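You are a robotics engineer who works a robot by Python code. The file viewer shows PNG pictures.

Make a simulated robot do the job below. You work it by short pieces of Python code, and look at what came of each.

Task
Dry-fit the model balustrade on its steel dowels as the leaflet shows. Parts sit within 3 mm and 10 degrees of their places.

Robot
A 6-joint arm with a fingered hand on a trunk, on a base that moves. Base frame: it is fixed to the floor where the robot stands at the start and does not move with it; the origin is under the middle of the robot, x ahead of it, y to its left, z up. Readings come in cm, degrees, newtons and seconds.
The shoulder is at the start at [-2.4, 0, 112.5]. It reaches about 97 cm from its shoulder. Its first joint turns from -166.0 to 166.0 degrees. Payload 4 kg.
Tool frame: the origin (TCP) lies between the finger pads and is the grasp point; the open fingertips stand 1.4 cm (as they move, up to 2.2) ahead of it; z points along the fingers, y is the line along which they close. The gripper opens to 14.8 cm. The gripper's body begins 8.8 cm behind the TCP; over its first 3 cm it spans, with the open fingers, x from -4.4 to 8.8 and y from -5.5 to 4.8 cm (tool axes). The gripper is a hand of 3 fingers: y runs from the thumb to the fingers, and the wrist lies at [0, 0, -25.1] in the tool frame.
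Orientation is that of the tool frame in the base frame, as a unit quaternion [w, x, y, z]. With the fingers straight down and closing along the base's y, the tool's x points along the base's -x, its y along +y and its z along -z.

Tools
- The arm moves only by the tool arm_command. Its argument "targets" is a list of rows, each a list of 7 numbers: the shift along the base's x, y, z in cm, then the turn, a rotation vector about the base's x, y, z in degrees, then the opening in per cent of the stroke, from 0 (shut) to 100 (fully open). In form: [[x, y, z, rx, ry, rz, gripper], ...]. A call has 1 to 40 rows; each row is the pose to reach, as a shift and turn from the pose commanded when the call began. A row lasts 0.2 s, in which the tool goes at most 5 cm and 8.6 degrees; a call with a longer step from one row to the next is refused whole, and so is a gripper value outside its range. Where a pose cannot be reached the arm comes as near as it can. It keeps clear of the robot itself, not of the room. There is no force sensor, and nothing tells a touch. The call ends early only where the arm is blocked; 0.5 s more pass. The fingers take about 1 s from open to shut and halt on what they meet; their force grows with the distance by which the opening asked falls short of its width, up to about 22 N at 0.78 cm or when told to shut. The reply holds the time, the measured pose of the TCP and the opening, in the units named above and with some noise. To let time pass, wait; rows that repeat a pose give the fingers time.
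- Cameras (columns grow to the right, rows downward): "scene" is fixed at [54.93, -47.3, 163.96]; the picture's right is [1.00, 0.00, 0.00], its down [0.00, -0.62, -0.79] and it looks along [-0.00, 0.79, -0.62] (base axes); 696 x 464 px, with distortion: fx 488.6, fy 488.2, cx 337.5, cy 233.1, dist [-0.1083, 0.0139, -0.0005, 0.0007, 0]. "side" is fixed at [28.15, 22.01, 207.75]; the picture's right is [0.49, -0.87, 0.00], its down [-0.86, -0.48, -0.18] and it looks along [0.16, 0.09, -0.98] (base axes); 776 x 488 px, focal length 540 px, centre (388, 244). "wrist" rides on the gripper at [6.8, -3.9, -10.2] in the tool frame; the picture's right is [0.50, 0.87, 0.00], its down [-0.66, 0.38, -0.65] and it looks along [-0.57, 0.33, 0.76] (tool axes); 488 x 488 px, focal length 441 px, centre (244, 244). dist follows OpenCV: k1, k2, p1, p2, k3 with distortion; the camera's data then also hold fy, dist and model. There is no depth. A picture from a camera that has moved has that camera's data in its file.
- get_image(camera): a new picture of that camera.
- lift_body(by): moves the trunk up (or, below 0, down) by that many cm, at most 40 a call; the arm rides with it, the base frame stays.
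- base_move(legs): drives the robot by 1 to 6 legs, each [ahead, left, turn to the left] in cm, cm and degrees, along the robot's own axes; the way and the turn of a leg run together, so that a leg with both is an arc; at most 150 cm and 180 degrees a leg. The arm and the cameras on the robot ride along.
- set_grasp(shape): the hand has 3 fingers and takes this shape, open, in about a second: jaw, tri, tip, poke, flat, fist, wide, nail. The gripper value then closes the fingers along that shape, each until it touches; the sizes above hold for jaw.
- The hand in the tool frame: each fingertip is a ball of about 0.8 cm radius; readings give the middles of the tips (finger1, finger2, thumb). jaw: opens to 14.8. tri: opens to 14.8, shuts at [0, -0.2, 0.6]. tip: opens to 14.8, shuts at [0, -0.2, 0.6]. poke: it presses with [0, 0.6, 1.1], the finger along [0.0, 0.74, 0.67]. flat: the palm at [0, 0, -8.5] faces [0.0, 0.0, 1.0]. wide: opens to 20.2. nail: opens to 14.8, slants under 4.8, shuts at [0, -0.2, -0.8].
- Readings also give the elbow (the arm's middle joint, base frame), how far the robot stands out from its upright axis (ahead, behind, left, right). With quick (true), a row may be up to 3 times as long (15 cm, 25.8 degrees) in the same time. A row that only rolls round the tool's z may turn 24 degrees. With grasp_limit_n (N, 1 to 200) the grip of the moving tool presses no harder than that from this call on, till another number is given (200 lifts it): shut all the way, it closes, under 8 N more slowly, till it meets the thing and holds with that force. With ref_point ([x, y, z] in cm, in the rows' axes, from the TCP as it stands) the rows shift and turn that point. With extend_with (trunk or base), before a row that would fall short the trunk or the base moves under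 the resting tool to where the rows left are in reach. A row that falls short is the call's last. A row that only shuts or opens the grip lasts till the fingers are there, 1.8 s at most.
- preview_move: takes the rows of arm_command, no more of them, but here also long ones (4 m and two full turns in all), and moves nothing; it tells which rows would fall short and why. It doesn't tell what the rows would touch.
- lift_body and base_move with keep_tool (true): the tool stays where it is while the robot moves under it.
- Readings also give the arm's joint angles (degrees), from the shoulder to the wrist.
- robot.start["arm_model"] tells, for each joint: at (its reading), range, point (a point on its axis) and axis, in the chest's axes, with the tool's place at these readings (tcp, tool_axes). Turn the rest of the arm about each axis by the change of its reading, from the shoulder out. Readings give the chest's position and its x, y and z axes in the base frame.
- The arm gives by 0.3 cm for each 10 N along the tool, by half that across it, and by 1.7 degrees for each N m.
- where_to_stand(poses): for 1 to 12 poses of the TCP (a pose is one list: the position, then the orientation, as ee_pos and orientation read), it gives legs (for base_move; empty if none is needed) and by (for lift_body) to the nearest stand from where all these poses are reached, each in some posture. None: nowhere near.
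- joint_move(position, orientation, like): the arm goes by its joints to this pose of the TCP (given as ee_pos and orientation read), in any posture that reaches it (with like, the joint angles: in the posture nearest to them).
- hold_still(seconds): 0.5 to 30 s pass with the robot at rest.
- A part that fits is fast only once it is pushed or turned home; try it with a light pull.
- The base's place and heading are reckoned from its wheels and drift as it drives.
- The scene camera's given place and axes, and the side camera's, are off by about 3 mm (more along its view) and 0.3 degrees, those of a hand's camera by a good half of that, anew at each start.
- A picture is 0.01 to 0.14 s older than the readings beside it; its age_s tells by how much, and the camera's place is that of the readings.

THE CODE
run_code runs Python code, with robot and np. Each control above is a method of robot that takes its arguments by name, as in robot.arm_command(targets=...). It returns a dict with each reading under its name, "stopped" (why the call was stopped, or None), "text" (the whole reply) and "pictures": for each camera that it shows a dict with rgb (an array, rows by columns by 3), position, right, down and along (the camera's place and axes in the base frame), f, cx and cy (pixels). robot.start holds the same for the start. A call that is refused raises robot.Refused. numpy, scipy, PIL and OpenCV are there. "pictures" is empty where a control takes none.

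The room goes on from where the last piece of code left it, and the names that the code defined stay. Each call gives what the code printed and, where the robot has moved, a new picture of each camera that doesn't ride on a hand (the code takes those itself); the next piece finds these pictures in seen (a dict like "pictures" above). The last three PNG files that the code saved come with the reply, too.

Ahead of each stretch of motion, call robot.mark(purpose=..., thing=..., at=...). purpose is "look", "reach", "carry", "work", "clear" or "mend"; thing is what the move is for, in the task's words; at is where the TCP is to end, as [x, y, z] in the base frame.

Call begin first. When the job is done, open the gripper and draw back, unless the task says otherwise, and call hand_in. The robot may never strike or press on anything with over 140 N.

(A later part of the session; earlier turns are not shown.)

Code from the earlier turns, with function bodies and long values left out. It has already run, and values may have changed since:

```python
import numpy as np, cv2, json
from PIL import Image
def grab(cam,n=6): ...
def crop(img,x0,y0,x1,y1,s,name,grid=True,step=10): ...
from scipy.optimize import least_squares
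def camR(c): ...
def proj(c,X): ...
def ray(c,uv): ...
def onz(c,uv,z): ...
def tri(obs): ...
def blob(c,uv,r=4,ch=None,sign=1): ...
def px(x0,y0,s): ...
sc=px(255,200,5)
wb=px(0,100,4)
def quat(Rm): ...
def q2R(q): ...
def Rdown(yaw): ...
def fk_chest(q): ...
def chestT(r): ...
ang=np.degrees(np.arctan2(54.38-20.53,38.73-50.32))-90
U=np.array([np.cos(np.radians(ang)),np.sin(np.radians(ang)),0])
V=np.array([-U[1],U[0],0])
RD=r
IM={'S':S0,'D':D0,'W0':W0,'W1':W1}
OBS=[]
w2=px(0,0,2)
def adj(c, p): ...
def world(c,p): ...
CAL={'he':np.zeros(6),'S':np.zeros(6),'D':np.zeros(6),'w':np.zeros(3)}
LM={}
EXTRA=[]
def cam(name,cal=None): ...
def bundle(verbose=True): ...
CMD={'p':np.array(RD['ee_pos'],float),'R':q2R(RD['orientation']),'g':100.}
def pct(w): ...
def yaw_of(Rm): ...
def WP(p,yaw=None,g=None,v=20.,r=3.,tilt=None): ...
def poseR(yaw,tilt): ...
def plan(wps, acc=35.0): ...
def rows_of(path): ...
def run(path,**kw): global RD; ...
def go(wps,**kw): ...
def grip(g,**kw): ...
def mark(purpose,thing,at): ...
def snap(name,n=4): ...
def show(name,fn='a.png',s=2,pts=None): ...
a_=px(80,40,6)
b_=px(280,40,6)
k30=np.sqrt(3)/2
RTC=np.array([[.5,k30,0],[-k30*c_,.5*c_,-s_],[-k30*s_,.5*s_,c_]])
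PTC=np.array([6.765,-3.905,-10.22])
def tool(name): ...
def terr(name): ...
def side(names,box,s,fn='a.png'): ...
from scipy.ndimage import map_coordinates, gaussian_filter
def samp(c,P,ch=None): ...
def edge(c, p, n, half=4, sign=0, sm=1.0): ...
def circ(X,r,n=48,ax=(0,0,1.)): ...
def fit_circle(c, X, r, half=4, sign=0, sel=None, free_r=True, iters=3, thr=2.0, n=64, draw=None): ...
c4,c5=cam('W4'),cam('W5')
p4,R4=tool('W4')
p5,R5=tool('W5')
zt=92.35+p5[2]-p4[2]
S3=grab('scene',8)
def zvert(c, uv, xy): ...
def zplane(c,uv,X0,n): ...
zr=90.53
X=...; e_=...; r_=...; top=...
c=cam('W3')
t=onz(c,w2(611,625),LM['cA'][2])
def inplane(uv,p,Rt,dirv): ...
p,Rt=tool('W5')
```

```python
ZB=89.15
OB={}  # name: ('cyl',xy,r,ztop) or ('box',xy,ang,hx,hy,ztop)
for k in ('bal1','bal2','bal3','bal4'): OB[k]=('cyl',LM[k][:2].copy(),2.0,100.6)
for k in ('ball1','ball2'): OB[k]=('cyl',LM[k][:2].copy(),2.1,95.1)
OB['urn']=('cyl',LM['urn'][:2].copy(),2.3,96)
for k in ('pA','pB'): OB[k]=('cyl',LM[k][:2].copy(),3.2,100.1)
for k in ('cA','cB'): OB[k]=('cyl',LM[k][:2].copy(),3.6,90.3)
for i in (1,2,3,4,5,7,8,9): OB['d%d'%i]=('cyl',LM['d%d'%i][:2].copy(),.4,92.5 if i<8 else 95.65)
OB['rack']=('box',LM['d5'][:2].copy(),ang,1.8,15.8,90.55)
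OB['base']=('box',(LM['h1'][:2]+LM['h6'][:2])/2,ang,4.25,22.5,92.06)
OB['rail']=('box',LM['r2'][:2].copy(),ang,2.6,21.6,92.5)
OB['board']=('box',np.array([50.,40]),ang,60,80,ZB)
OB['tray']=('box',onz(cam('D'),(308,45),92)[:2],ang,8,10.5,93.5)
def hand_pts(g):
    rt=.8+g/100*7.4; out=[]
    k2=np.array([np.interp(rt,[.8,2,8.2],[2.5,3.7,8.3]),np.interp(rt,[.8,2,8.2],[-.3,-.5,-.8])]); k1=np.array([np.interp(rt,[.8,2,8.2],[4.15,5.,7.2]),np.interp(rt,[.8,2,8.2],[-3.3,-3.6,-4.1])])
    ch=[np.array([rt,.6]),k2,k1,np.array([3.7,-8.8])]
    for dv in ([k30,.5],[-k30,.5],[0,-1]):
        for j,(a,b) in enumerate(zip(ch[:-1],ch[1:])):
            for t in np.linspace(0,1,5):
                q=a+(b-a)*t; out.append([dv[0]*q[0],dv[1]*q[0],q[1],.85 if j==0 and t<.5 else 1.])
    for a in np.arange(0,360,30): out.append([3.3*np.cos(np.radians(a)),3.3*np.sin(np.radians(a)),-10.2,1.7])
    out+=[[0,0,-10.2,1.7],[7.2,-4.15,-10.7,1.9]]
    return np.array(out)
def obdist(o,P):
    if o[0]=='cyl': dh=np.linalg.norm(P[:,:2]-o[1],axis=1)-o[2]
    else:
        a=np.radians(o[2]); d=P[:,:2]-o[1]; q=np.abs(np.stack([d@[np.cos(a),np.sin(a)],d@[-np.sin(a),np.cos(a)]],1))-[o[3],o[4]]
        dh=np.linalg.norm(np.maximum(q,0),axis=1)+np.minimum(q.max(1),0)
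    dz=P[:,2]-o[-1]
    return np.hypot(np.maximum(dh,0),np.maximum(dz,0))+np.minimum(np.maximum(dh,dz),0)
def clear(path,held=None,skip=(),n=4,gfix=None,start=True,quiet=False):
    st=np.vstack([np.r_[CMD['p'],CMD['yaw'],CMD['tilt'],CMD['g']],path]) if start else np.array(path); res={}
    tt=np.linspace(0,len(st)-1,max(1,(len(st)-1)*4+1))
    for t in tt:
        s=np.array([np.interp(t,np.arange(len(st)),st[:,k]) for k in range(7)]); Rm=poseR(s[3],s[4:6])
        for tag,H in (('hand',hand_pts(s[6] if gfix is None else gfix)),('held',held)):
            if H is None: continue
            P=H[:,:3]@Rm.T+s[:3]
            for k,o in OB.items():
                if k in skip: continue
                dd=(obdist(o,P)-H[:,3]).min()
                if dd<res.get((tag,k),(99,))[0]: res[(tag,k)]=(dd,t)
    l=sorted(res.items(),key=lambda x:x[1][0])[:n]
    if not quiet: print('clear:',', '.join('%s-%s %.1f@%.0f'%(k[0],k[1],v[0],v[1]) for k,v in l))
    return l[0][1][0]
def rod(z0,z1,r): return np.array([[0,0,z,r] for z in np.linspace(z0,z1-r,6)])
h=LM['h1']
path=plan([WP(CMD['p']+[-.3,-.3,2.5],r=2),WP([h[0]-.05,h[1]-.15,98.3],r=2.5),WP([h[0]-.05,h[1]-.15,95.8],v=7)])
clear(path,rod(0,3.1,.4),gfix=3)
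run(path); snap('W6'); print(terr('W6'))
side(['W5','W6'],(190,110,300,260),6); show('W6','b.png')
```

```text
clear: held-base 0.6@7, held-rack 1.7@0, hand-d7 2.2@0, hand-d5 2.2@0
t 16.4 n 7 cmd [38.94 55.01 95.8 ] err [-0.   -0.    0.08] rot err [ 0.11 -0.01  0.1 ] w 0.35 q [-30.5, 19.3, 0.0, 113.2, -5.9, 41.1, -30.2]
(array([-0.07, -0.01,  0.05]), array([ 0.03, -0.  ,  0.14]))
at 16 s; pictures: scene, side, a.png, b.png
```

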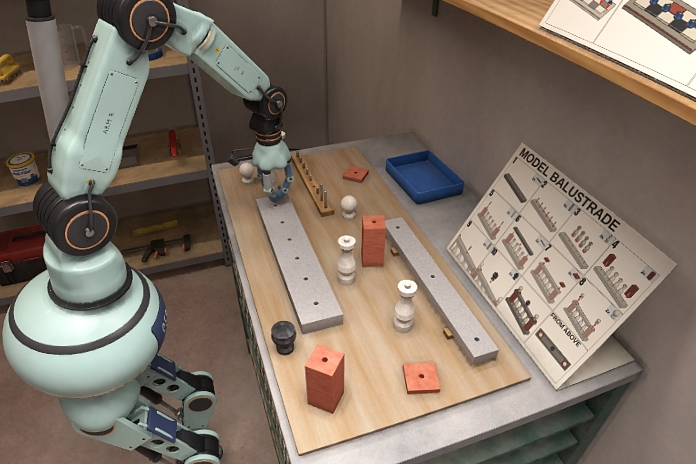

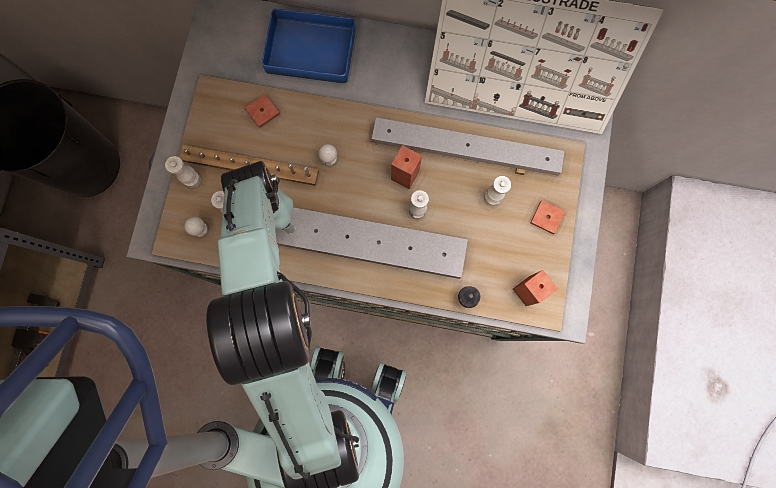

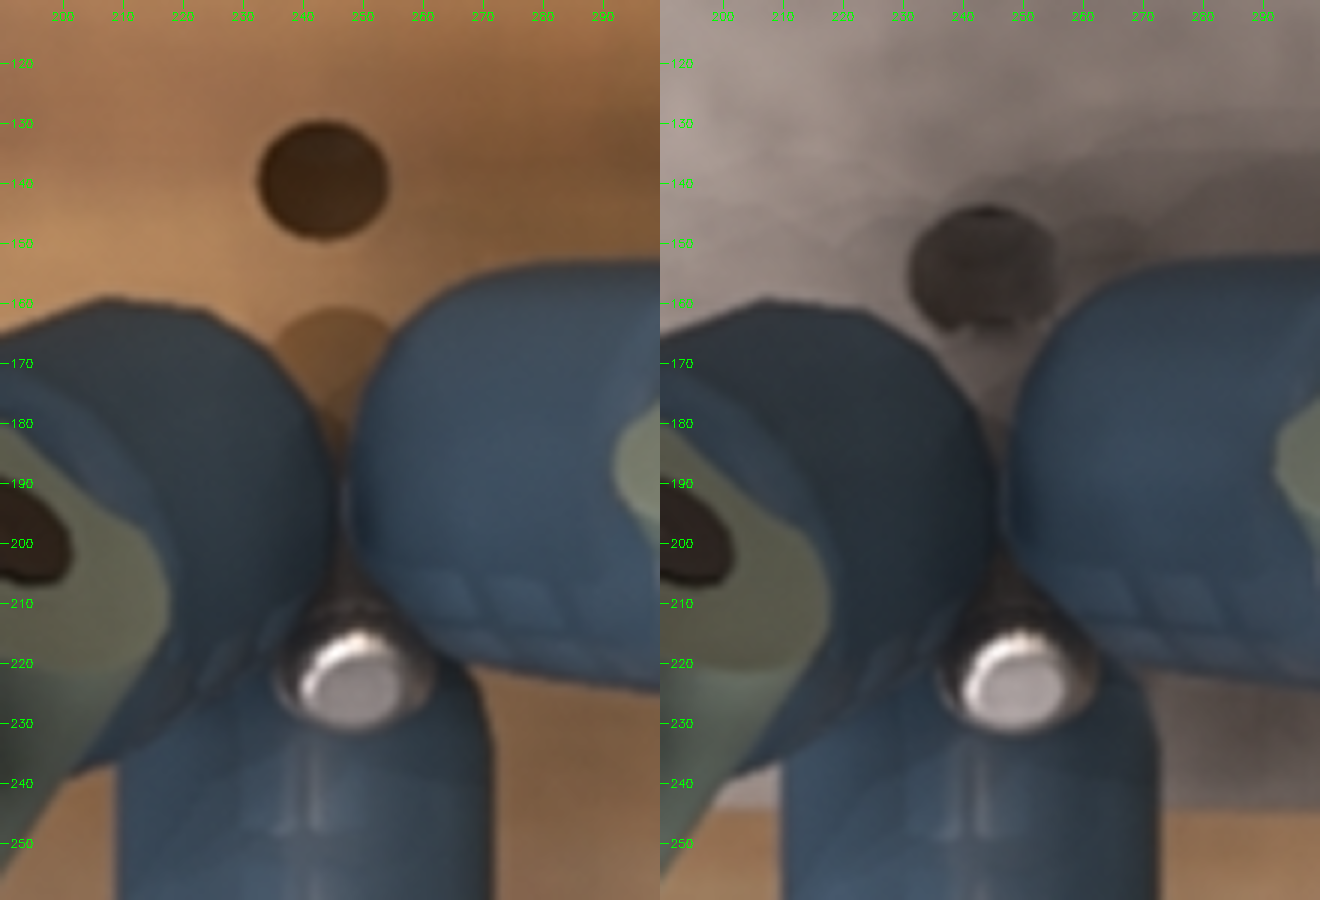

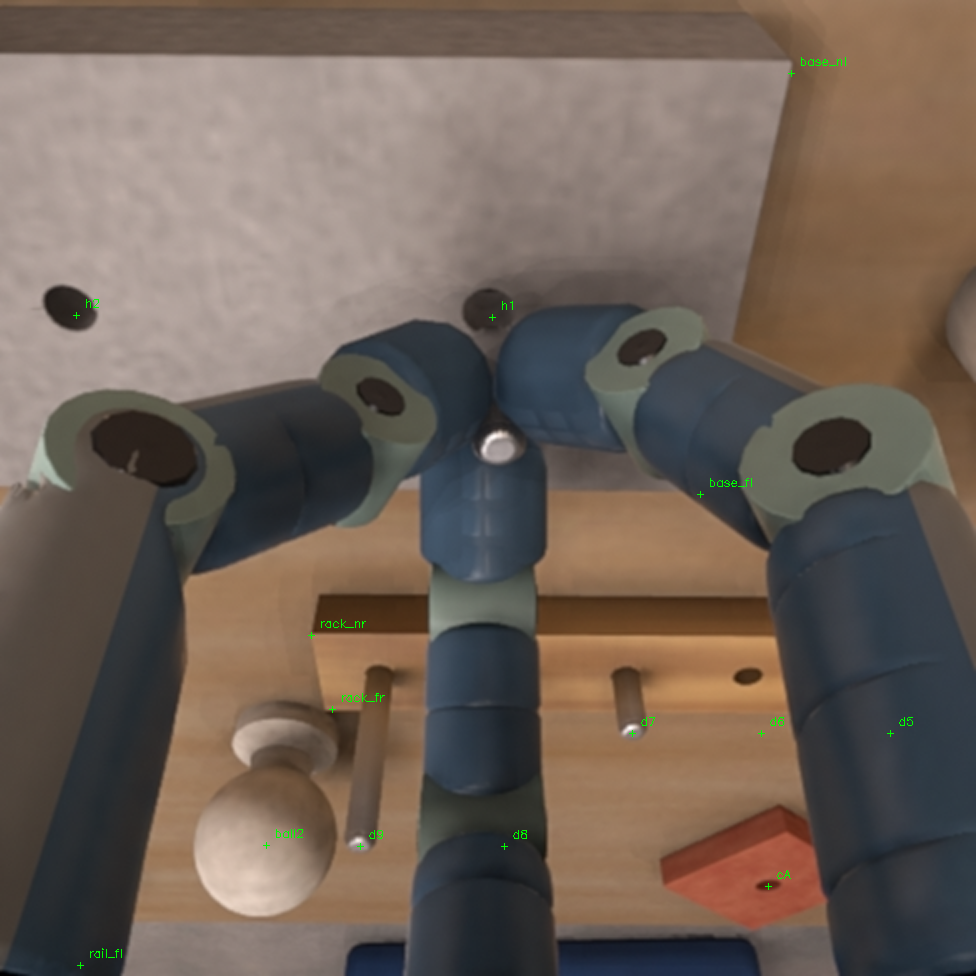

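```python
def hole_uv(name,X,r=.43,half=6,sel=None,uv=None,**k):
    c=cam(name)
    if uv is not None: X=onz(c,uv,X[2])
    X,r_,e_,E=fit_circle(c,X,r,half=half,sign=1,sel=sel,**k); return proj(c,X)[0],X,r_,e_,len(E)
def addobs(name,k,uv,s):
    global OBS
    OBS=[o for o in OBS if not(o[0]==name and o[1]==k)]; OBS.append((name,k,np.array(uv,float),s))
LM['k6']=np.array([48.41,66.22,90.53])
for k,uv,sel in [('h1',(243.3,154.7),lambda n,p:n[1]<.3),('h2',w2(70,308),None),('k6',w2(747,676),None),('cA',w2(767,885),None)]:
    o=hole_uv('W6',LM[k],half=3,uv=uv,sel=sel,thr=1); print(k,o); addobs('W6',k,o[0],.2)
o=hole_uv('W5',LM['k6'],half=3,uv=(243.3,139.5)); addobs('W5','k6',o[0],.2)
o=hole_uv('W5',LM['cA'],half=3,uv=w2(606,699)); addobs('W5','cA',o[0],.2); print(o)
for nm,uv in (('W3',(244.7,148.5)),('W2',b_(141,292))):
    o=hole_uv(nm,LM['k6'],half=2.5,uv=uv,sel=lambda n,p:n[1]<-.25,free_r=False,r=.415); addobs(nm,'k6',o[0],.3)
for k,uv in dict(d7=a_(980,371),d8=a_(561,520),d9=a_(146,517),d6=b_(157,374),d5=b_(531,377),d4=b_(905,382)).items(): addobs('W2',k,uv,.4)
for k,uv in dict(base_nl=w2(792,61),rack_nr=w2(311,631),ball2=w2(265,841),d7=w2(633,733),d9=w2(361,845)).items(): addobs('W6',k,uv,.7)
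for k,uv in dict(d7=w2(284,331),d4=w2(892,335)).items(): addobs('W5',k,uv,.7)
EXTRA.append(lambda cal,lm:np.r_[(lm['k6'][:2]-lm['d6'][:2])/.015,(lm['k6'][2]-lm['rack_nr'][2])/.02])
import inspect
src=None
PN=[.05,.08]
def bundle(verbose=True):
    names=sorted({o[1] for o in OBS}); wi=[k for k in IM if k[0]=='W' and any(o[0]==k for o in OBS)]
    names=[n for n in names if sum(o[1]==n for o in OBS)>1]
    for n in names:
        if n not in LM: LM[n]=tri([(cam(o[0]),o[2]) for o in OBS if o[1]==n])[0]
    keys=['he','S','D','w']+wi
    for k in wi: CAL.setdefault(k,np.zeros(6))
    sig={'he':np.array([.17]*6),'S':np.array([.3,.3,.5,.3,.3,.3]),'D':np.array([.3,.3,.5,.3,.3,.3]),'w':np.array([1.,1.,1.])}
    for k in wi: sig[k]=np.array([PN[0]]*3+[PN[1]]*3)
    x0=np.concatenate([CAL[k] for k in keys]+[LM[n] for n in names])
    byim={}
    for o in OBS:
        if o[1] in names: byim.setdefault(o[0],[]).append(o)
    def unpack(x):
        cal={};i=0
        for k in keys: cal[k]=x[i:i+len(sig[k])]; i+=len(sig[k])
        return cal,dict(zip(names,x[i:].reshape(-1,3)))
    def f(x):
        cal,lm=unpack(x); res=[cal[k]/sig[k] for k in keys]
        for im,os_ in byim.items():
            res.append(((proj(cam(im,cal),[lm[o[1]] for o in os_])-np.array([o[2] for o in os_]))/np.array([o[3] for o in os_])[:,None]).ravel())
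        for g in [['h%d'%i for i in range(1,7)]+['base_nl','base_fl','base_nr','base_fr'],['r1','r2','r3','rail_nr','rail_fr','rail_fl'],['pA','pB'],['cA','cB'],['bal1','bal2','bal3','bal4'],['ball1','ball2'],['d%d'%i for i in range(1,7)],['d8','d9']]:
            z=np.array([lm[n][2] for n in g]); res.append((z-z.mean())/.02)
        for e in EXTRA: res.append(e(cal,lm))
        return np.concatenate(res)
    s=least_squares(f,x0,loss='soft_l1',f_scale=2.)
    cal,lm=unpack(s.x); CAL.update(cal); LM.update(lm)
    cov=np.linalg.inv(s.jac.T@s.jac); sd,sl=unpack(np.sqrt(np.diag(cov)))
    if verbose:
        print('cost',s.cost,len(s.fun))
        for k in keys: print(k,CAL[k],sd[k] if k in('he','w') else '')
        for im,os_ in byim.items():
            e=proj(cam(im),[LM[o[1]] for o in os_])-np.array([o[2] for o in os_])
            bad=[(o[1],x) for o,x in zip(os_,e) if np.abs(x).max()>3*o[3]]
            if bad: print(im,'rms',np.sqrt((e**2).mean()).round(2),bad)
    return sl
# fingertips seen in W3 tie the camera to the tool
cW3=IM['W3']; p3,R3=tool('W3')
def ftres(cal,lm):
    c=adj(cW3,cal['he']); P=proj(c,np.array(cW3['rd']['fingertips'])@R3.T+p3)
    return np.array([(P[0,0]+P[2,0])/2-240.,P[1,0]-240.3,P[1,1]-256.7,(P[0,1]+P[2,1])/2-178.5])/np.array([1.5,1.5,2,3])
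EXTRA.append(ftres)
sl=bundle()
for n in ['d5','d6','d7','d8','k6','h1','h2','h6','cA','pA','bal1']: print(n,LM[n],sl[n])
```

```text
h1 (array([243.5 , 155.15]), array([38.89, 55.05, 92.  ]), np.float64(0.454445759080713), np.float64(0.004301543569036503), 37)
h2 (array([ 34.6 , 153.81]), array([41.3 , 47.94, 92.  ]), np.float64(0.45364029641581527), np.float64(0.0021142180589858056), 64)
k6 (array([373.53, 337.77]), array([48.34, 66.19, 90.53]), np.float64(0.3935360308540122), np.float64(0.0029914602237887766), 64)
cA (array([383.69, 442.16]), array([60.01, 73.9 , 90.21]), np.float64(0.43778502101150374), np.float64(0.00822538724534994), 64)
(array([302.85, 349.21]), array([60.11, 74.05, 90.21]), np.float64(0.46629106034636836), np.float64(0.008968211632532596), 64)
cost 35.301826796523386 370
he [ 0.06 -0.03 -0.08  0.07 -0.07 -0.1 ] [0.04 0.05 0.14 0.08 0.09 0.09]
S [ 0.08  0.12  0.15 -0.22 -0.05  0.26] 
D [ 0.02  0.12 -0.04 -0.05  0.    0.  ] 
w [ 0.31  0.67 -0.04] [0.11 0.12 0.11]
W0 [ 0.    0.01 -0.01  0.01  0.01  0.01] 
W1 [-0.01 -0.01 -0.03  0.03 -0.03 -0.01] 
W2 [ 0.06 -0.01 -0.01 -0.01  0.05  0.03] 
W3 [-0.02 -0.02 -0.   -0.01  0.01 -0.01] 
W5 [-0.05 -0.03 -0.    0.02 -0.04  0.01] 
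W6 [ 0.03  0.07  0.06 -0.03 -0.   -0.04] 
d5 [47.27 69.5  92.46] [0.1  0.07 0.13]
d6 [48.4  66.23 92.47] [0.1  0.06 0.13]
d7 [49.54 62.91 92.46] [0.1  0.06 0.13]
d8 [50.66 59.59 95.64] [0.09 0.06 0.12]
k6 [48.39 66.23 90.59] [0.09 0.06 0.12]
h1 [38.97 55.11 92.1 ] [0.09 0.06 0.12]
h2 [41.39 48.04 92.09] [0.09 0.06 0.12]
h6 [50.56 21.09 92.09] [0.11 0.08 0.12]
cA [60.   73.94 90.3 ] [0.11 0.07 0.13]
pA [ 62.74  37.51 100.1 ] [0.1  0.07 0.12]
bal1 [ 38.11  79.24 100.54] [0.14 0.13 0.13]
at 16 s; pictures: none, as the robot has not moved
```

```python
def toolc(name):
    # tool pose that goes with the adjusted camera
    c=IM[name]
    if name in CAL: c=adj(c,CAL[name])
    Rt=camR(c).T@RTC; return c['position']-Rt@PTC,Rt
def to_tool(name,X): p,Rt=toolc(name); return Rt.T@(np.array(X)-p)
def to_world(name,x): p,Rt=toolc(name); return p+Rt@np.array(x)
def at_toolz(name,uv,zt):
    p,Rt=toolc(name); c=cam(name); d=ray(c,uv); t=(zt-(c['position']-p)@Rt[:,2])/(d@Rt[:,2]); return c['position']+t*d
def dowel_bottom(name,apex,zt,sign=0,half=3,lim=-.75,thr=1):
    c=cam(name); X=at_toolz(name,apex,zt); dv=X[:2]-c['position'][:2]; X[:2]+=.4*dv/np.linalg.norm(dv)
    X,r_,e_,E=fit_circle(c,X,.4,half=half,sign=sign,sel=lambda n,p:n[1]<lim,free_r=False,thr=thr); return to_tool(name,X),e_,len(E)
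top=to_tool('W6',at_toolz('W6',(248.3,224.5),-.06)); print('top',top)
Xh=hole_uv('W6',LM['h1'],half=3,uv=(243.3,154.7),sel=lambda n,p:n[1]<.3,thr=1)[1]; print('hole',Xh,to_tool('W6',Xh))
for zt in (2.64,2.84,3.0):
    b=dowel_bottom('W5',(245.5,160.4),zt,1)[0]; B=to_world('W6',b); print(zt,b,B,'hole-bottom',Xh-B,(Xh-B)@U,(Xh-B)@V,'tilt',np.degrees((b-top)[:2]/(b-top)[2]))
print(to_world('W6',top), toolc('W6')[0]-CMD['p'])
```

```text
top [-0.05  0.25 -0.06]
hole [38.97 55.11 92.1 ] [-0.    0.05  3.76]
2.64 [0.06 0.11 2.64] [38.92 55.18 93.22] hole-bottom [ 0.05 -0.07 -1.12] 0.027686670374632502 -0.08307989242962255 tilt [ 2.37 -2.99]
2.84 [-0.04  0.17  2.84] [39.03 55.22 93.02] hole-bottom [-0.06 -0.11 -0.92] -0.08794356095736704 -0.08461985493189296 tilt [ 0.24 -1.62]
3.0 [-0.12  0.21  3.  ] [39.11 55.25 92.86] hole-bottom [-0.14 -0.14 -0.76] -0.18046746177974668 -0.08581737901701132 tilt [-1.26 -0.66]
[39.05 55.3  95.92] [0.01 0.05 0.06]
at 16 s; pictures: none, as the robot has not moved
```

```python
p=CMD['p']+[-.05,-.12,0]
go([WP([p[0],p[1],95.4],v=3,r=.2),WP([p[0],p[1],94.4],v=2)]); snap('W7'); print(terr('W7'),RD['fingertips'])
side(['W6','W7'],(190,110,300,260),6)
```

```text
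t 17.6 n 4 cmd [38.89 54.89 94.4 ] err [-0.13  0.16  0.15] rot err [ 0.11 -0.01  0.1 ] w 0.35 q [-30.4, 20.7, 0.0, 113.9, -6.2, 39.0, -30.0]
(array([-0.09, -0.02, -0.02]), array([-0.1 , -0.02,  0.19])) [[1.02, 0.53, 0.62], [-0.82, 0.46, 0.54], [-0.01, -0.74, 0.55]]
at 18 s; pictures: scene, side, a.png
```

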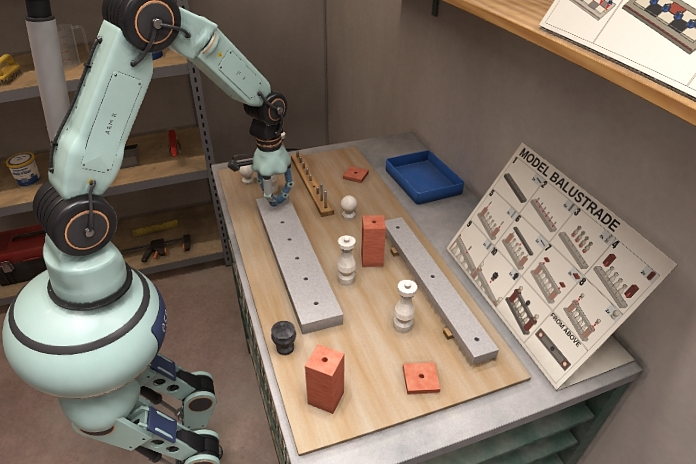

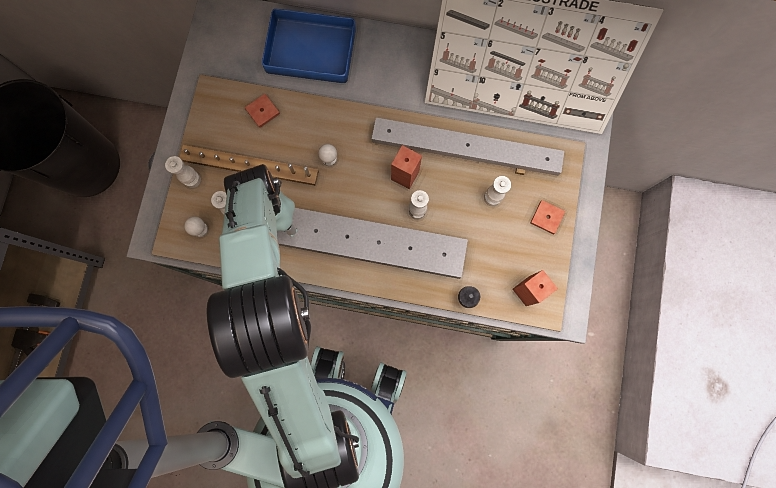

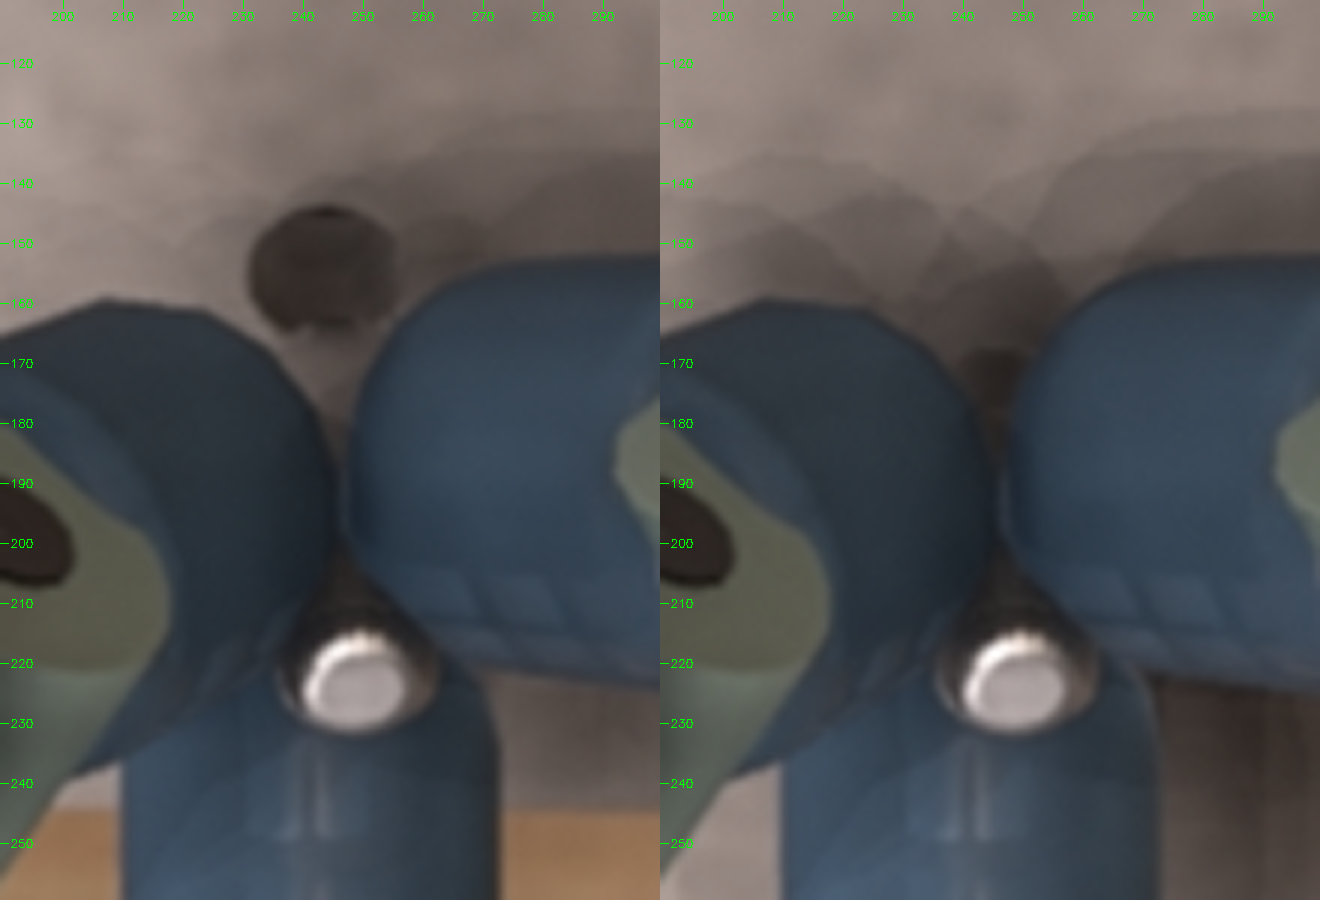

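```python
go([WP([p[0],p[1],93.68],v=2)]); snap('W8'); print(terr('W8'))
mark('clear','steel dowel',[p[0],p[1],98])
grip(pct(2.4)); snap('W9'); print(terr('W9'),RD['fingertips'])
side(['W8','W9'],(190,110,300,260),6)
```

```text
t 18.5 n 2 cmd [38.89 54.89 93.68] err [-0.03 -0.04  0.04] rot err [0.  0.  0.1] w 0.35 q [-30.4, 21.5, 0.0, 114.1, -6.3, 38.0, -29.9]
(array([-0.11, -0.01, -0.09]), array([-0.05, -0.  ,  0.25]))
t 19.6 n 1 cmd [38.89 54.89 93.68] err [-0.03 -0.03  0.06] rot err [ 0.11 -0.01  0.1 ] w 2.39 q [-30.4, 21.5, 0.0, 114.1, -6.3, 38.0, -29.9]
(array([-0.11,  0.  , -0.07]), array([-0.03, -0.01,  0.25])) [[1.67, 1.0, 0.57], [-1.61, 1.03, 0.64], [0.02, -2.03, 0.54]]
at 20 s; pictures: scene, side, a.png
```

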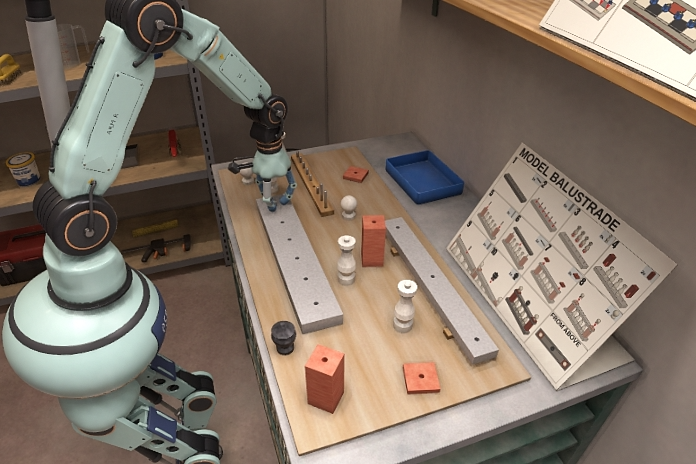

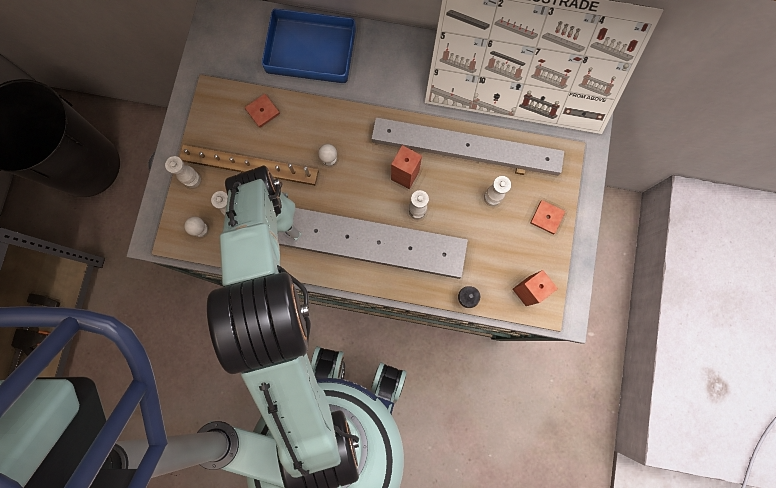

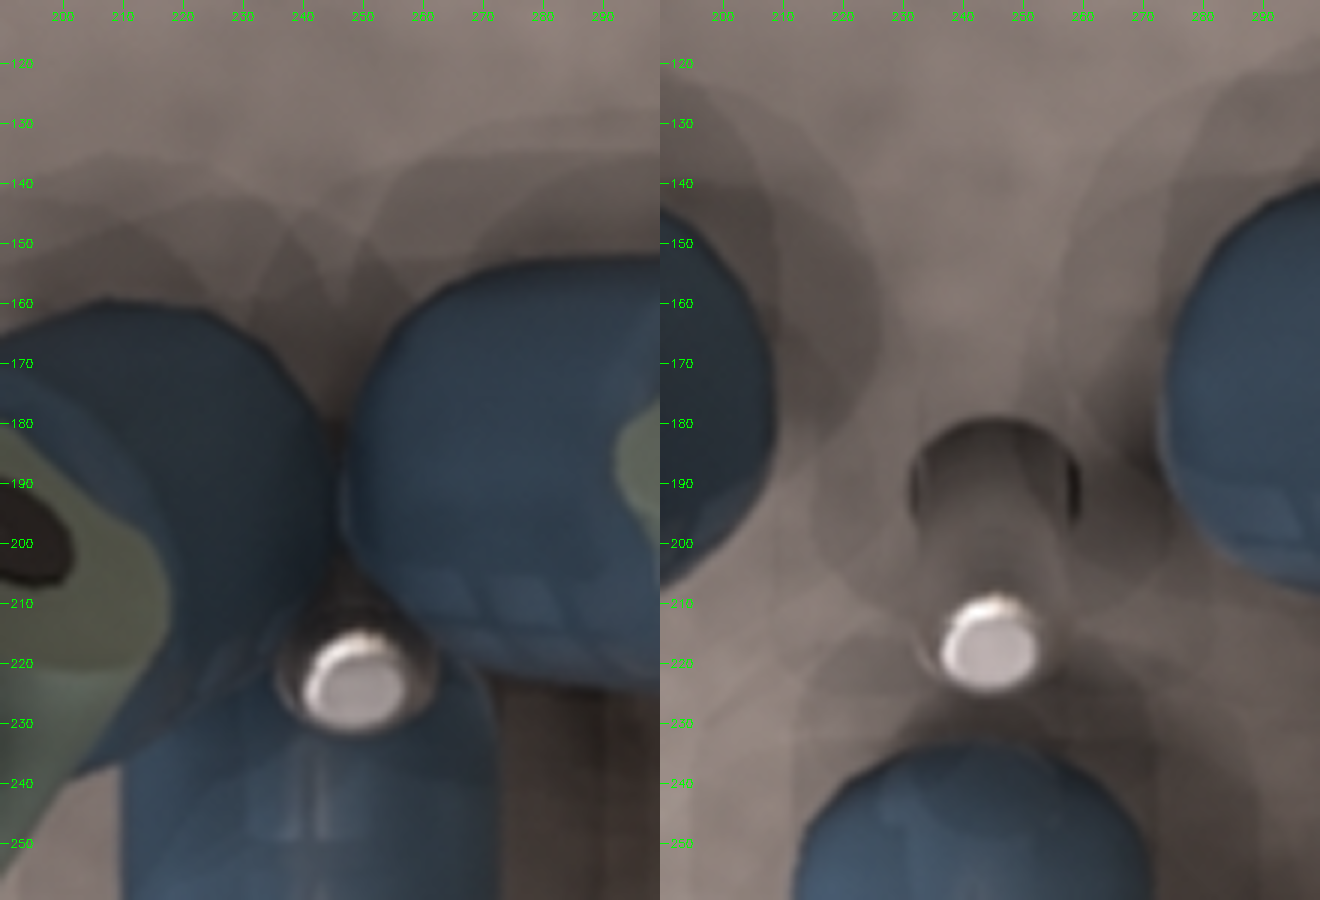

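```python
o=hole_uv('W9',LM['h1'],half=3,uv=(245.3,191.5),sel=lambda n,p:n[1]<.1,thr=1,r=.45,free_r=False); print(o, zvert(cam('W9'),(244.8,218.9),o[1]), to_tool('W9',o[1]))
print(hole_uv('W9',LM['h2'],half=6)) 
OB['e1']=('cyl',LM['h1'][:2].copy(),.4,93.6)
for k in ('d5','d4','d3','d2','d1'):
    d=LM[k]; out=[]
    for yaw in range(-131,80,10):
        path=np.array([[d[0],d[1],z,yaw,0,0,pct(2.2)] for z in (103,99,96,94,92.45)])
        out.append('%d:%.1f'%(yaw,clear(path,skip=[k,'rack','board']+['d%d'%i for i in range(int(k[1])+1,7)],start=False,quiet=True)))
    print(k,' '.join(out))
```

```text
(array([245.42, 190.9 ]), array([38.79, 55.01, 92.1 ]), 0.45, np.float64(0.00446248070952568), 34) (np.float64(93.56602070030019), np.float64(0.01923268352454632)) [0.02 0.11 1.51]
(array([ 18.92, 217.46]), array([42.33, 48.19, 92.09]), np.float64(1.1722310897203845), np.float64(0.007802509592499174), 17)
d5 -131:0.4 -121:0.9 -111:1.4 -101:1.7 -91:1.3 -81:0.8 -71:0.3 -61:-0.2 -51:-0.7 -41:-0.8 -31:-0.6 -21:-0.1 -11:0.4 -1:0.9 9:1.4 19:1.7 29:1.3 39:0.8 49:0.3 59:-0.2 69:-0.7 79:-0.8
d4 -131:0.4 -121:0.9 -111:1.3 -101:1.8 -91:1.3 -81:0.8 -71:0.3 -61:-0.2 -51:-0.7 -41:-0.8 -31:-0.7 -21:-0.2 -11:0.4 -1:0.9 9:0.9 19:1.5 29:1.3 39:0.8 49:0.3 59:-0.2 69:-0.7 79:-0.8
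d3 -131:0.1 -121:-0.3 -111:-0.3 -101:0.1 -91:0.7 -81:0.8 -71:0.3 -61:-0.3 -51:-0.7 -41:-0.8 -31:-0.6 -21:-0.0 -11:0.1 -1:-0.3 9:-0.3 19:0.1 29:0.7 39:0.8 49:0.3 59:-0.3 69:-0.7 79:-0.8
d2 -131:0.4 -121:-0.1 -111:-0.9 -101:-1.7 -91:-2.2 -81:-1.9 -71:-1.1 -61:-0.3 -51:-0.7 -41:-0.8 -31:-0.5 -21:-0.0 -11:0.4 -1:-0.1 9:-0.9 19:-1.7 29:-2.2 39:-1.9 49:-1.1 59:-0.3 69:-0.7 79:-0.8
d1 -131:0.4 -121:0.4 -111:0.4 -101:0.4 -91:0.4 -81:-0.4 -71:-1.3 -61:-2.0 -51:-2.2 -41:-1.6 -31:-0.8 -21:0.1 -11:0.4 -1:0.4 9:0.4 19:0.4 29:0.4 39:-0.4 49:-1.3 59:-2.0 69:-2.2 79:-1.6
at 20 s; pictures: none, as the robot has not moved
```

```python
NS=[10]
def nsnap(n=4):
    name='W%d'%NS[0]; NS[0]+=1; snap(name,n); return name
EO=np.array([-.06,0,.04])
def dowel_top(name,zt,uv=None):
    c=cam(name); img=c['f32'].mean(2)
    if uv is None:
        sub=gaussian_filter(img,3)[195:250,220:270]; j,i=np.unravel_index(sub.argmax(),sub.shape); uv=(i+220,j+195+1.5)
    X=at_toolz(name,uv,zt)
    X,r_,e_,E=fit_circle(c,X,.235,half=3,sign=-1,sel=lambda n,p:n[1]>-.3,free_r=True,thr=2)
    return to_tool(name,X),proj(c,X)[0],r_
print(dowel_top('W8',-.06),dowel_top('W4',-.06))
G={}
def fetch_dowel(k,hk,yaw,via_in=(),via_out=(),yaw2=None,L=3.0,hover=1.3,zup=97.5):
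    d=LM[k].copy(); ztop=92.47 if L<4 else 95.63
    g=np.array([d[0],d[1],ztop+.02])-EO
    path=plan([WP(CMD['p']+[0,0,3.2],v=10,r=1.5)]+list(via_in)+[WP([g[0],g[1],ztop+4.5],yaw=yaw,g=pct(2.2),r=2.2),WP(g+[0,0,1.2],v=9,r=.3),WP(g,v=4)])
    if clear(path,skip=[k])<0: raise RuntimeError('path')
    mark('reach','steel dowel',g); run(path)
    grip(0,grasp_limit_n=12); a=nsnap(); del OB[k]
    zt=ztop-(CMD['p'][2]+EO[2]); t=dowel_top(a,zt); print(a,'top',t,RD['fingertips'])
    G.update(pick=a,zt=zt,L=L,top=t[0],hk=hk)
    if not .15<RD['width']<.9: raise RuntimeError('grip')
    yaw2=yaw if yaw2 is None else yaw2
    h=LM[hk]; off=Rdown(yaw2)@t[0]; zt2=h[2]+hover+L+zt
    q=np.array([h[0]-off[0],h[1]-off[1],zt2])-EO
    path=plan([WP(CMD['p']+[0,0,1.6],v=5,r=.1),WP([g[0],g[1],max(zup,g[2]+4.5)],v=14,r=2.)]+list(via_out)+[WP(q+[0,0,2.2],yaw=yaw2,r=2.),WP(q,v=7)])
    if clear(path,rod(0,L,.4),skip=['rack','board'],gfix=3)<0: raise RuntimeError('path')
    mark('carry','steel dowel',q-[0,0,hover+1.4]); run(path)
    G['hov']=nsnap(6); side([a,G['hov']],(190,110,300,260),6)
fetch_dowel('d5','h2',9)
```

```text
(array([-0.05,  0.25, -0.06]), array([248.39, 224.64]), np.float64(0.24323438744584808)) (array([-0.04,  0.21, -0.06]), array([247.36, 223.62]), np.float64(0.2445524952826943))
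clear: hand-bal2 0.1@4, hand-base 0.2@0, hand-rack 0.4@10, hand-e1 0.6@0
t 22.0 n 10 cmd [47.33 69.5  92.45] err [-0.07 -0.07 -0.02] rot err [-0.13  0.22  0.06] w 2.18 q [-34.5, 43.2, 0.0, 74.9, -5.1, 55.9, -47.6]
t 23.3 n 1 cmd [47.33 69.5  92.45] err [-0.07 -0.05  0.01] rot err [-0.13  0.22  0.06] w 0.38 q [-34.5, 43.2, 0.0, 74.9, -5.1, 55.9, -47.6]
W10 top (array([-0.09,  0.01, -0.02]), array([240.69, 221.48]), np.float64(0.25197125341520415)) [[0.84, 0.5, 0.45], [-0.68, 0.41, 0.62], [-0.04, -0.9, 0.47]]
clear: held-base 1.3@11, hand-d4 1.3@0, hand-bal2 2.1@0, hand-d7 2.6@0
t 25.8 n 11 cmd [41.36 48.01 96.33] err [-0.03 -0.02  0.05] rot err [-0.02  0.23  0.06] w 0.43 q [-21.2, 15.4, 0.0, 118.0, -4.2, 39.8, -60.4]
at 26 s; pictures: scene, side, a.png
```

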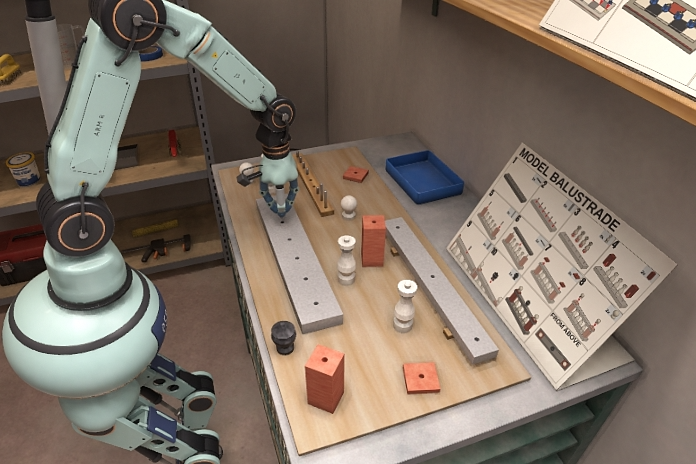

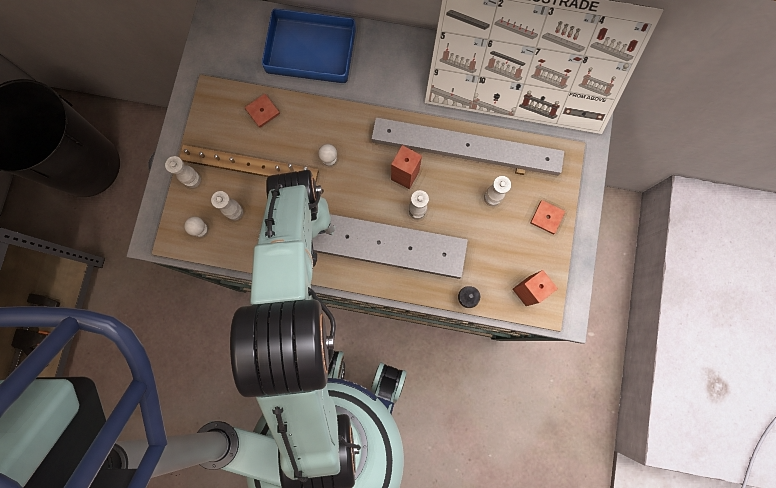

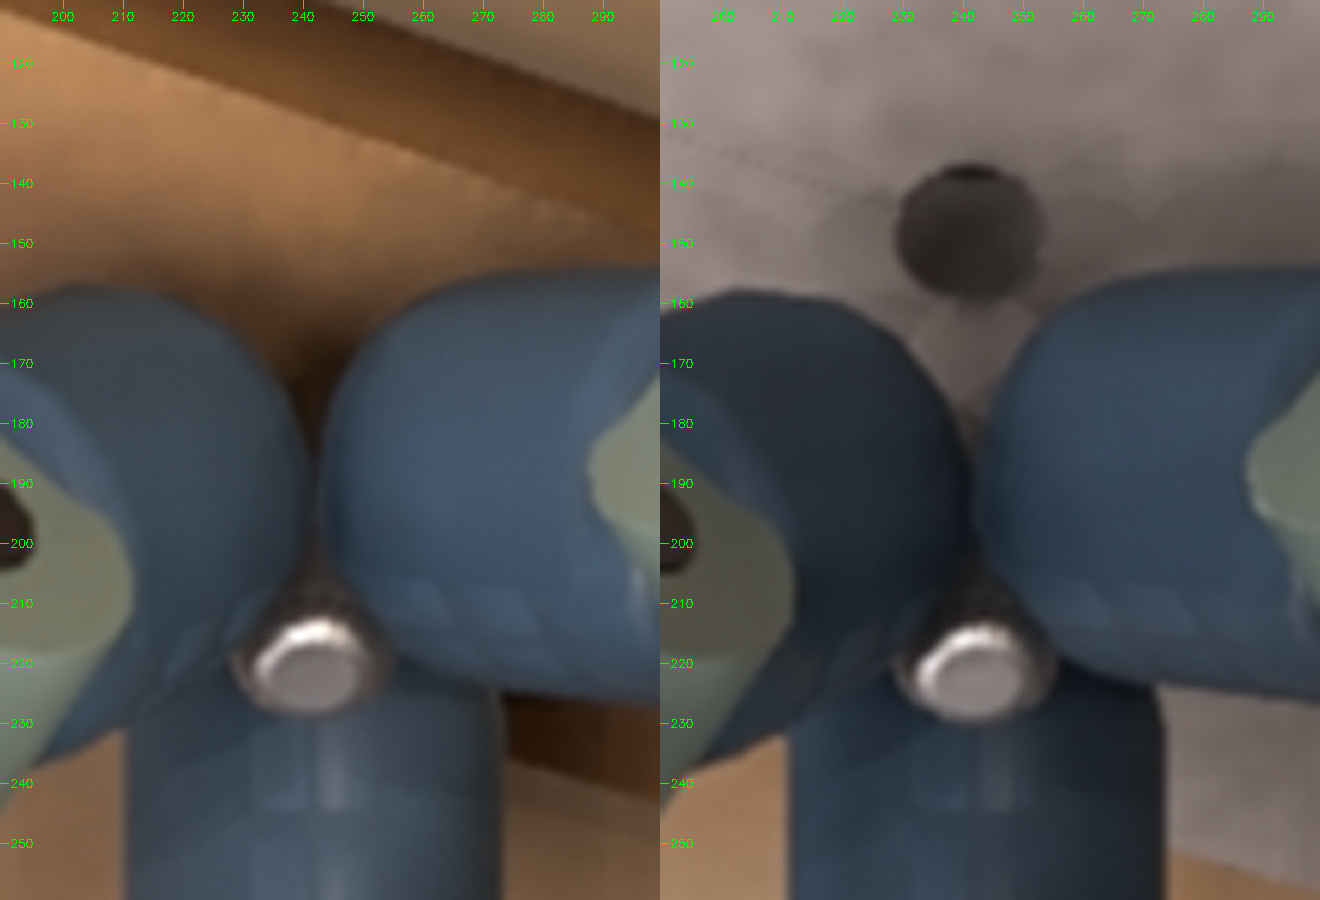

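```python
def enh(name,box,s,fn='a.png',marks=(),lo=None,hi=None):
    x0,y0,x1,y1=box; f=IM[name]['f32']; sub=f[y0:y1,x0:x1]
    lo=np.percentile(sub,2) if lo is None else lo; hi=np.percentile(sub,97) if hi is None else hi
    im=np.clip((f-lo)/(hi-lo)*255,0,255).astype(np.uint8); crop(im,x0,y0,x1,y1,s,'tmp.bmp'); o=np.array(Image.open('tmp.bmp'))
    for P,col in marks:
        for u,v in P: cv2.circle(o,(int((u-x0+.5)*s),int((v-y0+.5)*s)),1,col,-1)
    if fn: Image.fromarray(o).save(fn)
    return o
def settle_z(name):
    # blend the noisy camera height with the commanded one
    p,_=tool(name); dz=.65*(IM[name]['cmd']['p'][2]+EO[2]-p[2]); CAL[name]=np.r_[camR(IM[name])@np.array([0,0,dz]),0,0,0]
def dowel_offset(apex=None,Xh0=None,rh=.45):
    nm=G['hov']; settle_z(nm); c=cam(nm); h=LM[G['hk']] if Xh0 is None else Xh0
    top=dowel_top(nm,G['zt'])[0]
    uv,Xh,r_,e_,n=hole_uv(nm,h,half=5,sel=lambda n,p:n[1]<.4,thr=1,r=rh)
    zs=G['zt']+G['L']-.12
    if apex is None:
        P=proj(c,circ(to_world(nm,np.r_[top[:2],zs]),.4)); apex=P[P[:,1].argmin()]
    b,eb,nb=dowel_bottom(nm,apex,zs,0,half=2.5,thr=.6)
    T_,B_=to_world(nm,top),to_world(nm,b)
    print('hole',Xh,'r',round(r_,3),'vs LM',Xh-h,'| top',top,'bot',b,round(eb,3),nb,'| hole-top',(Xh-T_)[:2],'hole-bot',(Xh-B_))
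    enh(nm,(215,120,275,240),8,marks=[(proj(c,circ(Xh,r_,24)),(0,255,0)),(proj(c,circ(B_,.4,24)),(255,0,0)),(proj(c,circ(T_,.24,16)),(0,0,255))])
    G['corr']=(.3*(Xh-T_)+.7*(Xh-B_))[:2]; G['Xh']=Xh; print('corr',G['corr'])
dowel_offset()
```

```text
hole [41.35 47.97 92.09] r 0.453 vs LM [-0.04 -0.06  0.  ] | top [-0.12  0.04 -0.02] bot [-0.04  0.03  2.86] 0.014 15 | hole-top [-0.08 -0.09] hole-bot [ 0.02 -0.06 -1.41]
corr [-0.01 -0.07]
at 26 s; pictures: a.png
```

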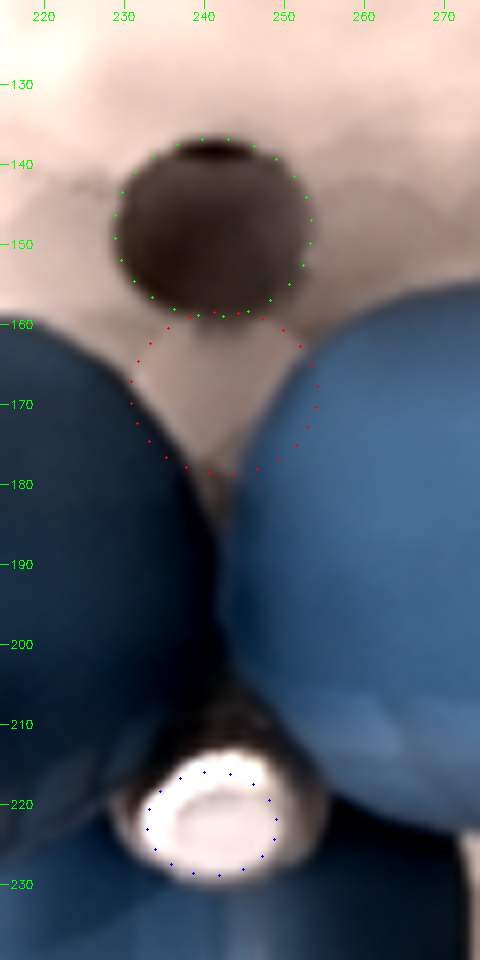

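```python
def insert_dowel(ztop=93.57,gap=.15,name=None,wopen=2.2):
    p=CMD['p'].copy(); p[:2]+=G['corr']; zend=ztop+gap+G['zt']-EO[2]; zt=G['Xh'][2]+G['L']+G['zt']+.35
    u0=dowel_top(G['hov'],G['zt'])[1]
    go([WP([p[0],p[1],zt],v=4,r=.1),WP([p[0],p[1],zend],v=2.5)])
    a=nsnap(); u1=dowel_top(a,G['zt'])[1]; print('top moved px',u1-u0)
    if np.linalg.norm(u1-u0)>4: side([G['hov'],a],(190,110,300,260),6); raise RuntimeError('slid')
    mark('clear','steel dowel',CMD['p']+[0,0,3.2])
    grip(pct(wopen)); b=nsnap(); G['rel']=b
    OB['e'+G['hk']]=('cyl',G['Xh'][:2].copy(),.4,ztop)
    side([a,b],(190,130,300,260),4,'b.png')
_clear=clear
def clear(path,held=None,skip=(),n=4,gfix=None,start=True,quiet=False,tall=.7):
    m=_clear(path,held,skip,n,gfix,start,quiet)
    low=[k for k in OB if not(k[:3] in('bal','urn') or k in('pA','pB'))]
    t=_clear(path,held,list(skip)+low,1,gfix,start,True) if len(low)+len([k for k in skip if k not in low and k in OB])<len(OB) else 9
    return m if t>=tall else min(m,t-tall)
insert_dowel()
fetch_dowel('d4','h3',14,via_in=[WP([47.3,60.5,99.5],r=4)],via_out=[WP([47,60,99.5],r=4)])
dowel_offset()
```

```text
t 27.3 n 5 cmd [41.35 47.95 93.66] err [-0.11  0.1   0.06] rot err [-0.01  0.11  0.06] w 0.43 q [-21.1, 18.4, 0.0, 119.0, -4.7, 35.7, -60.0]
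top moved px [ 0.15 -0.26]
t 28.3 n 1 cmd [41.35 47.95 93.66] err [-0.12  0.1   0.08] rot err [-0.13  0.22  0.06] w 2.25 q [-21.1, 18.4, 0.0, 119.0, -4.6, 35.8, -60.0]
clear: hand-base 0.2@0, hand-rack 0.4@12, hand-eh2 0.6@0, hand-bal2 1.2@12
t 31.0 n 12 cmd [46.21 72.8  92.45] err [-0.09 -0.01  0.12] rot err [-0.24  0.09 -0.11] w 2.25 q [-37.4, 46.2, 0.0, 69.3, -5.5, 58.7, -49.8]
t 32.2 n 1 cmd [46.21 72.8  92.45] err [-0.1  -0.    0.14] rot err [-0.24  0.09 -0.11] w 0.59 q [-37.4, 46.1, 0.0, 69.4, -5.5, 58.7, -49.8]
W14 top (array([ 0.02, -0.03, -0.02]), array([241.41, 218.3 ]), np.float64(0.25832230163885345)) [[0.93, 0.51, 0.6], [-0.76, 0.51, 0.5], [0.06, -0.94, 0.48]]
clear: hand-bal2 1.2@0, held-base 1.3@13, hand-d3 1.5@0, held-d3 2.7@0
t 35.2 n 13 cmd [43.71 41.45 96.33] err [-0.13 -0.01  0.03] rot err [-0.13  0.1  -0.11] w 0.59 q [-11.7, 13.4, 0.0, 120.5, -2.6, 38.7, -76.2]
hole [43.57 41.44 92.09] r 0.456 vs LM [-0.07  0.02  0.  ] | top [-0.03 -0.   -0.02] bot [-0.03  0.03  2.86] 0.004 15 | hole-top [-0.15 -0.11] hole-bot [-0.14 -0.14 -1.44]
corr [-0.14 -0.13]
at 35 s; pictures: scene, side, b.png, a.png
```

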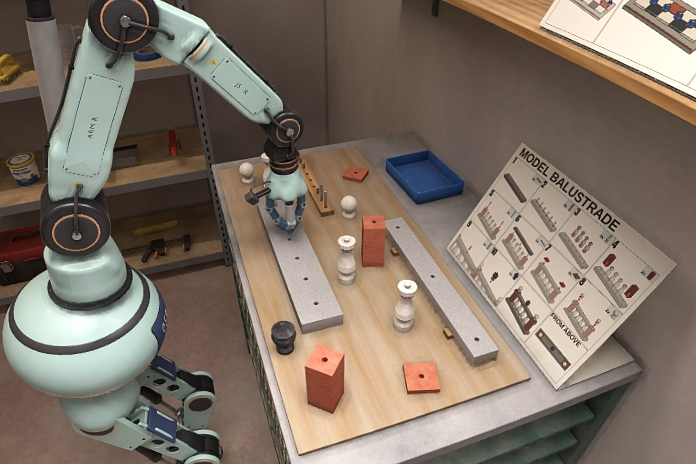

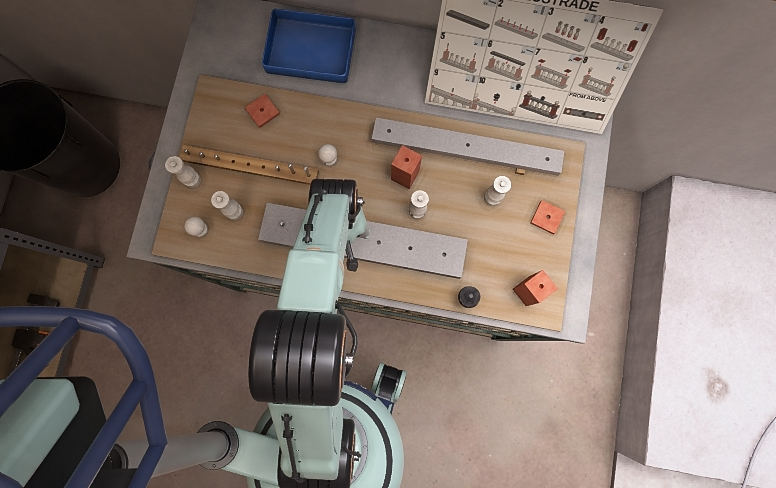

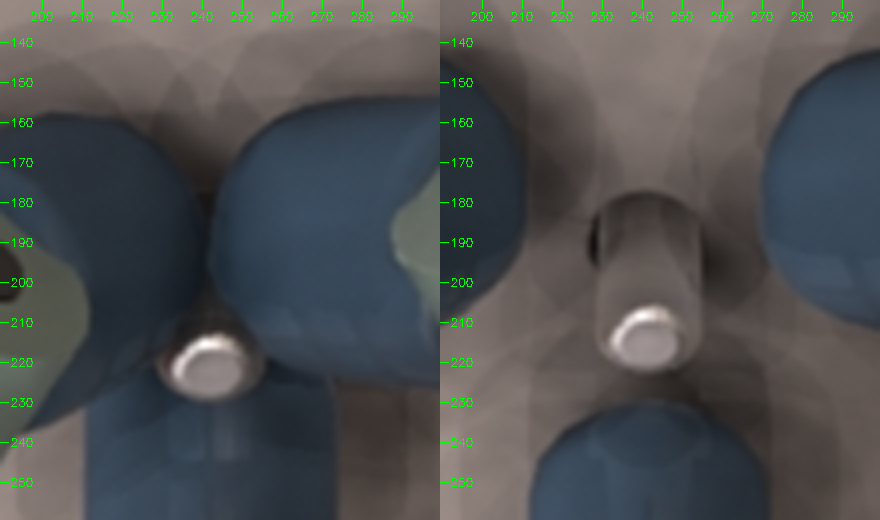

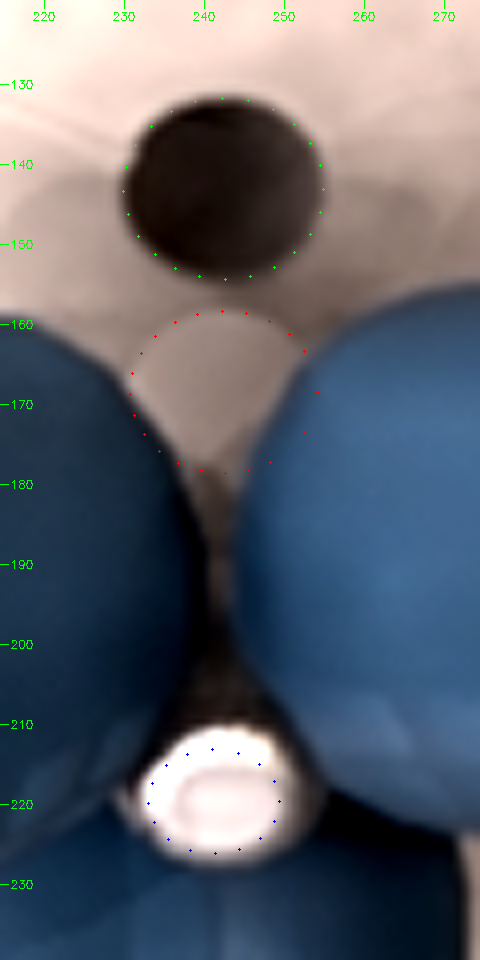

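```python
a=enh(G['hov'],(220,122,268,165),12,fn=None,lo=10,hi=60); b=enh('W11',(220,127,268,170),12,fn=None,lo=10,hi=80)
Image.fromarray(np.hstack([a,b])).save('a.png'); show(G['hov'],'b.png')
```

```text
at 35 s; pictures: a.png, b.png
```

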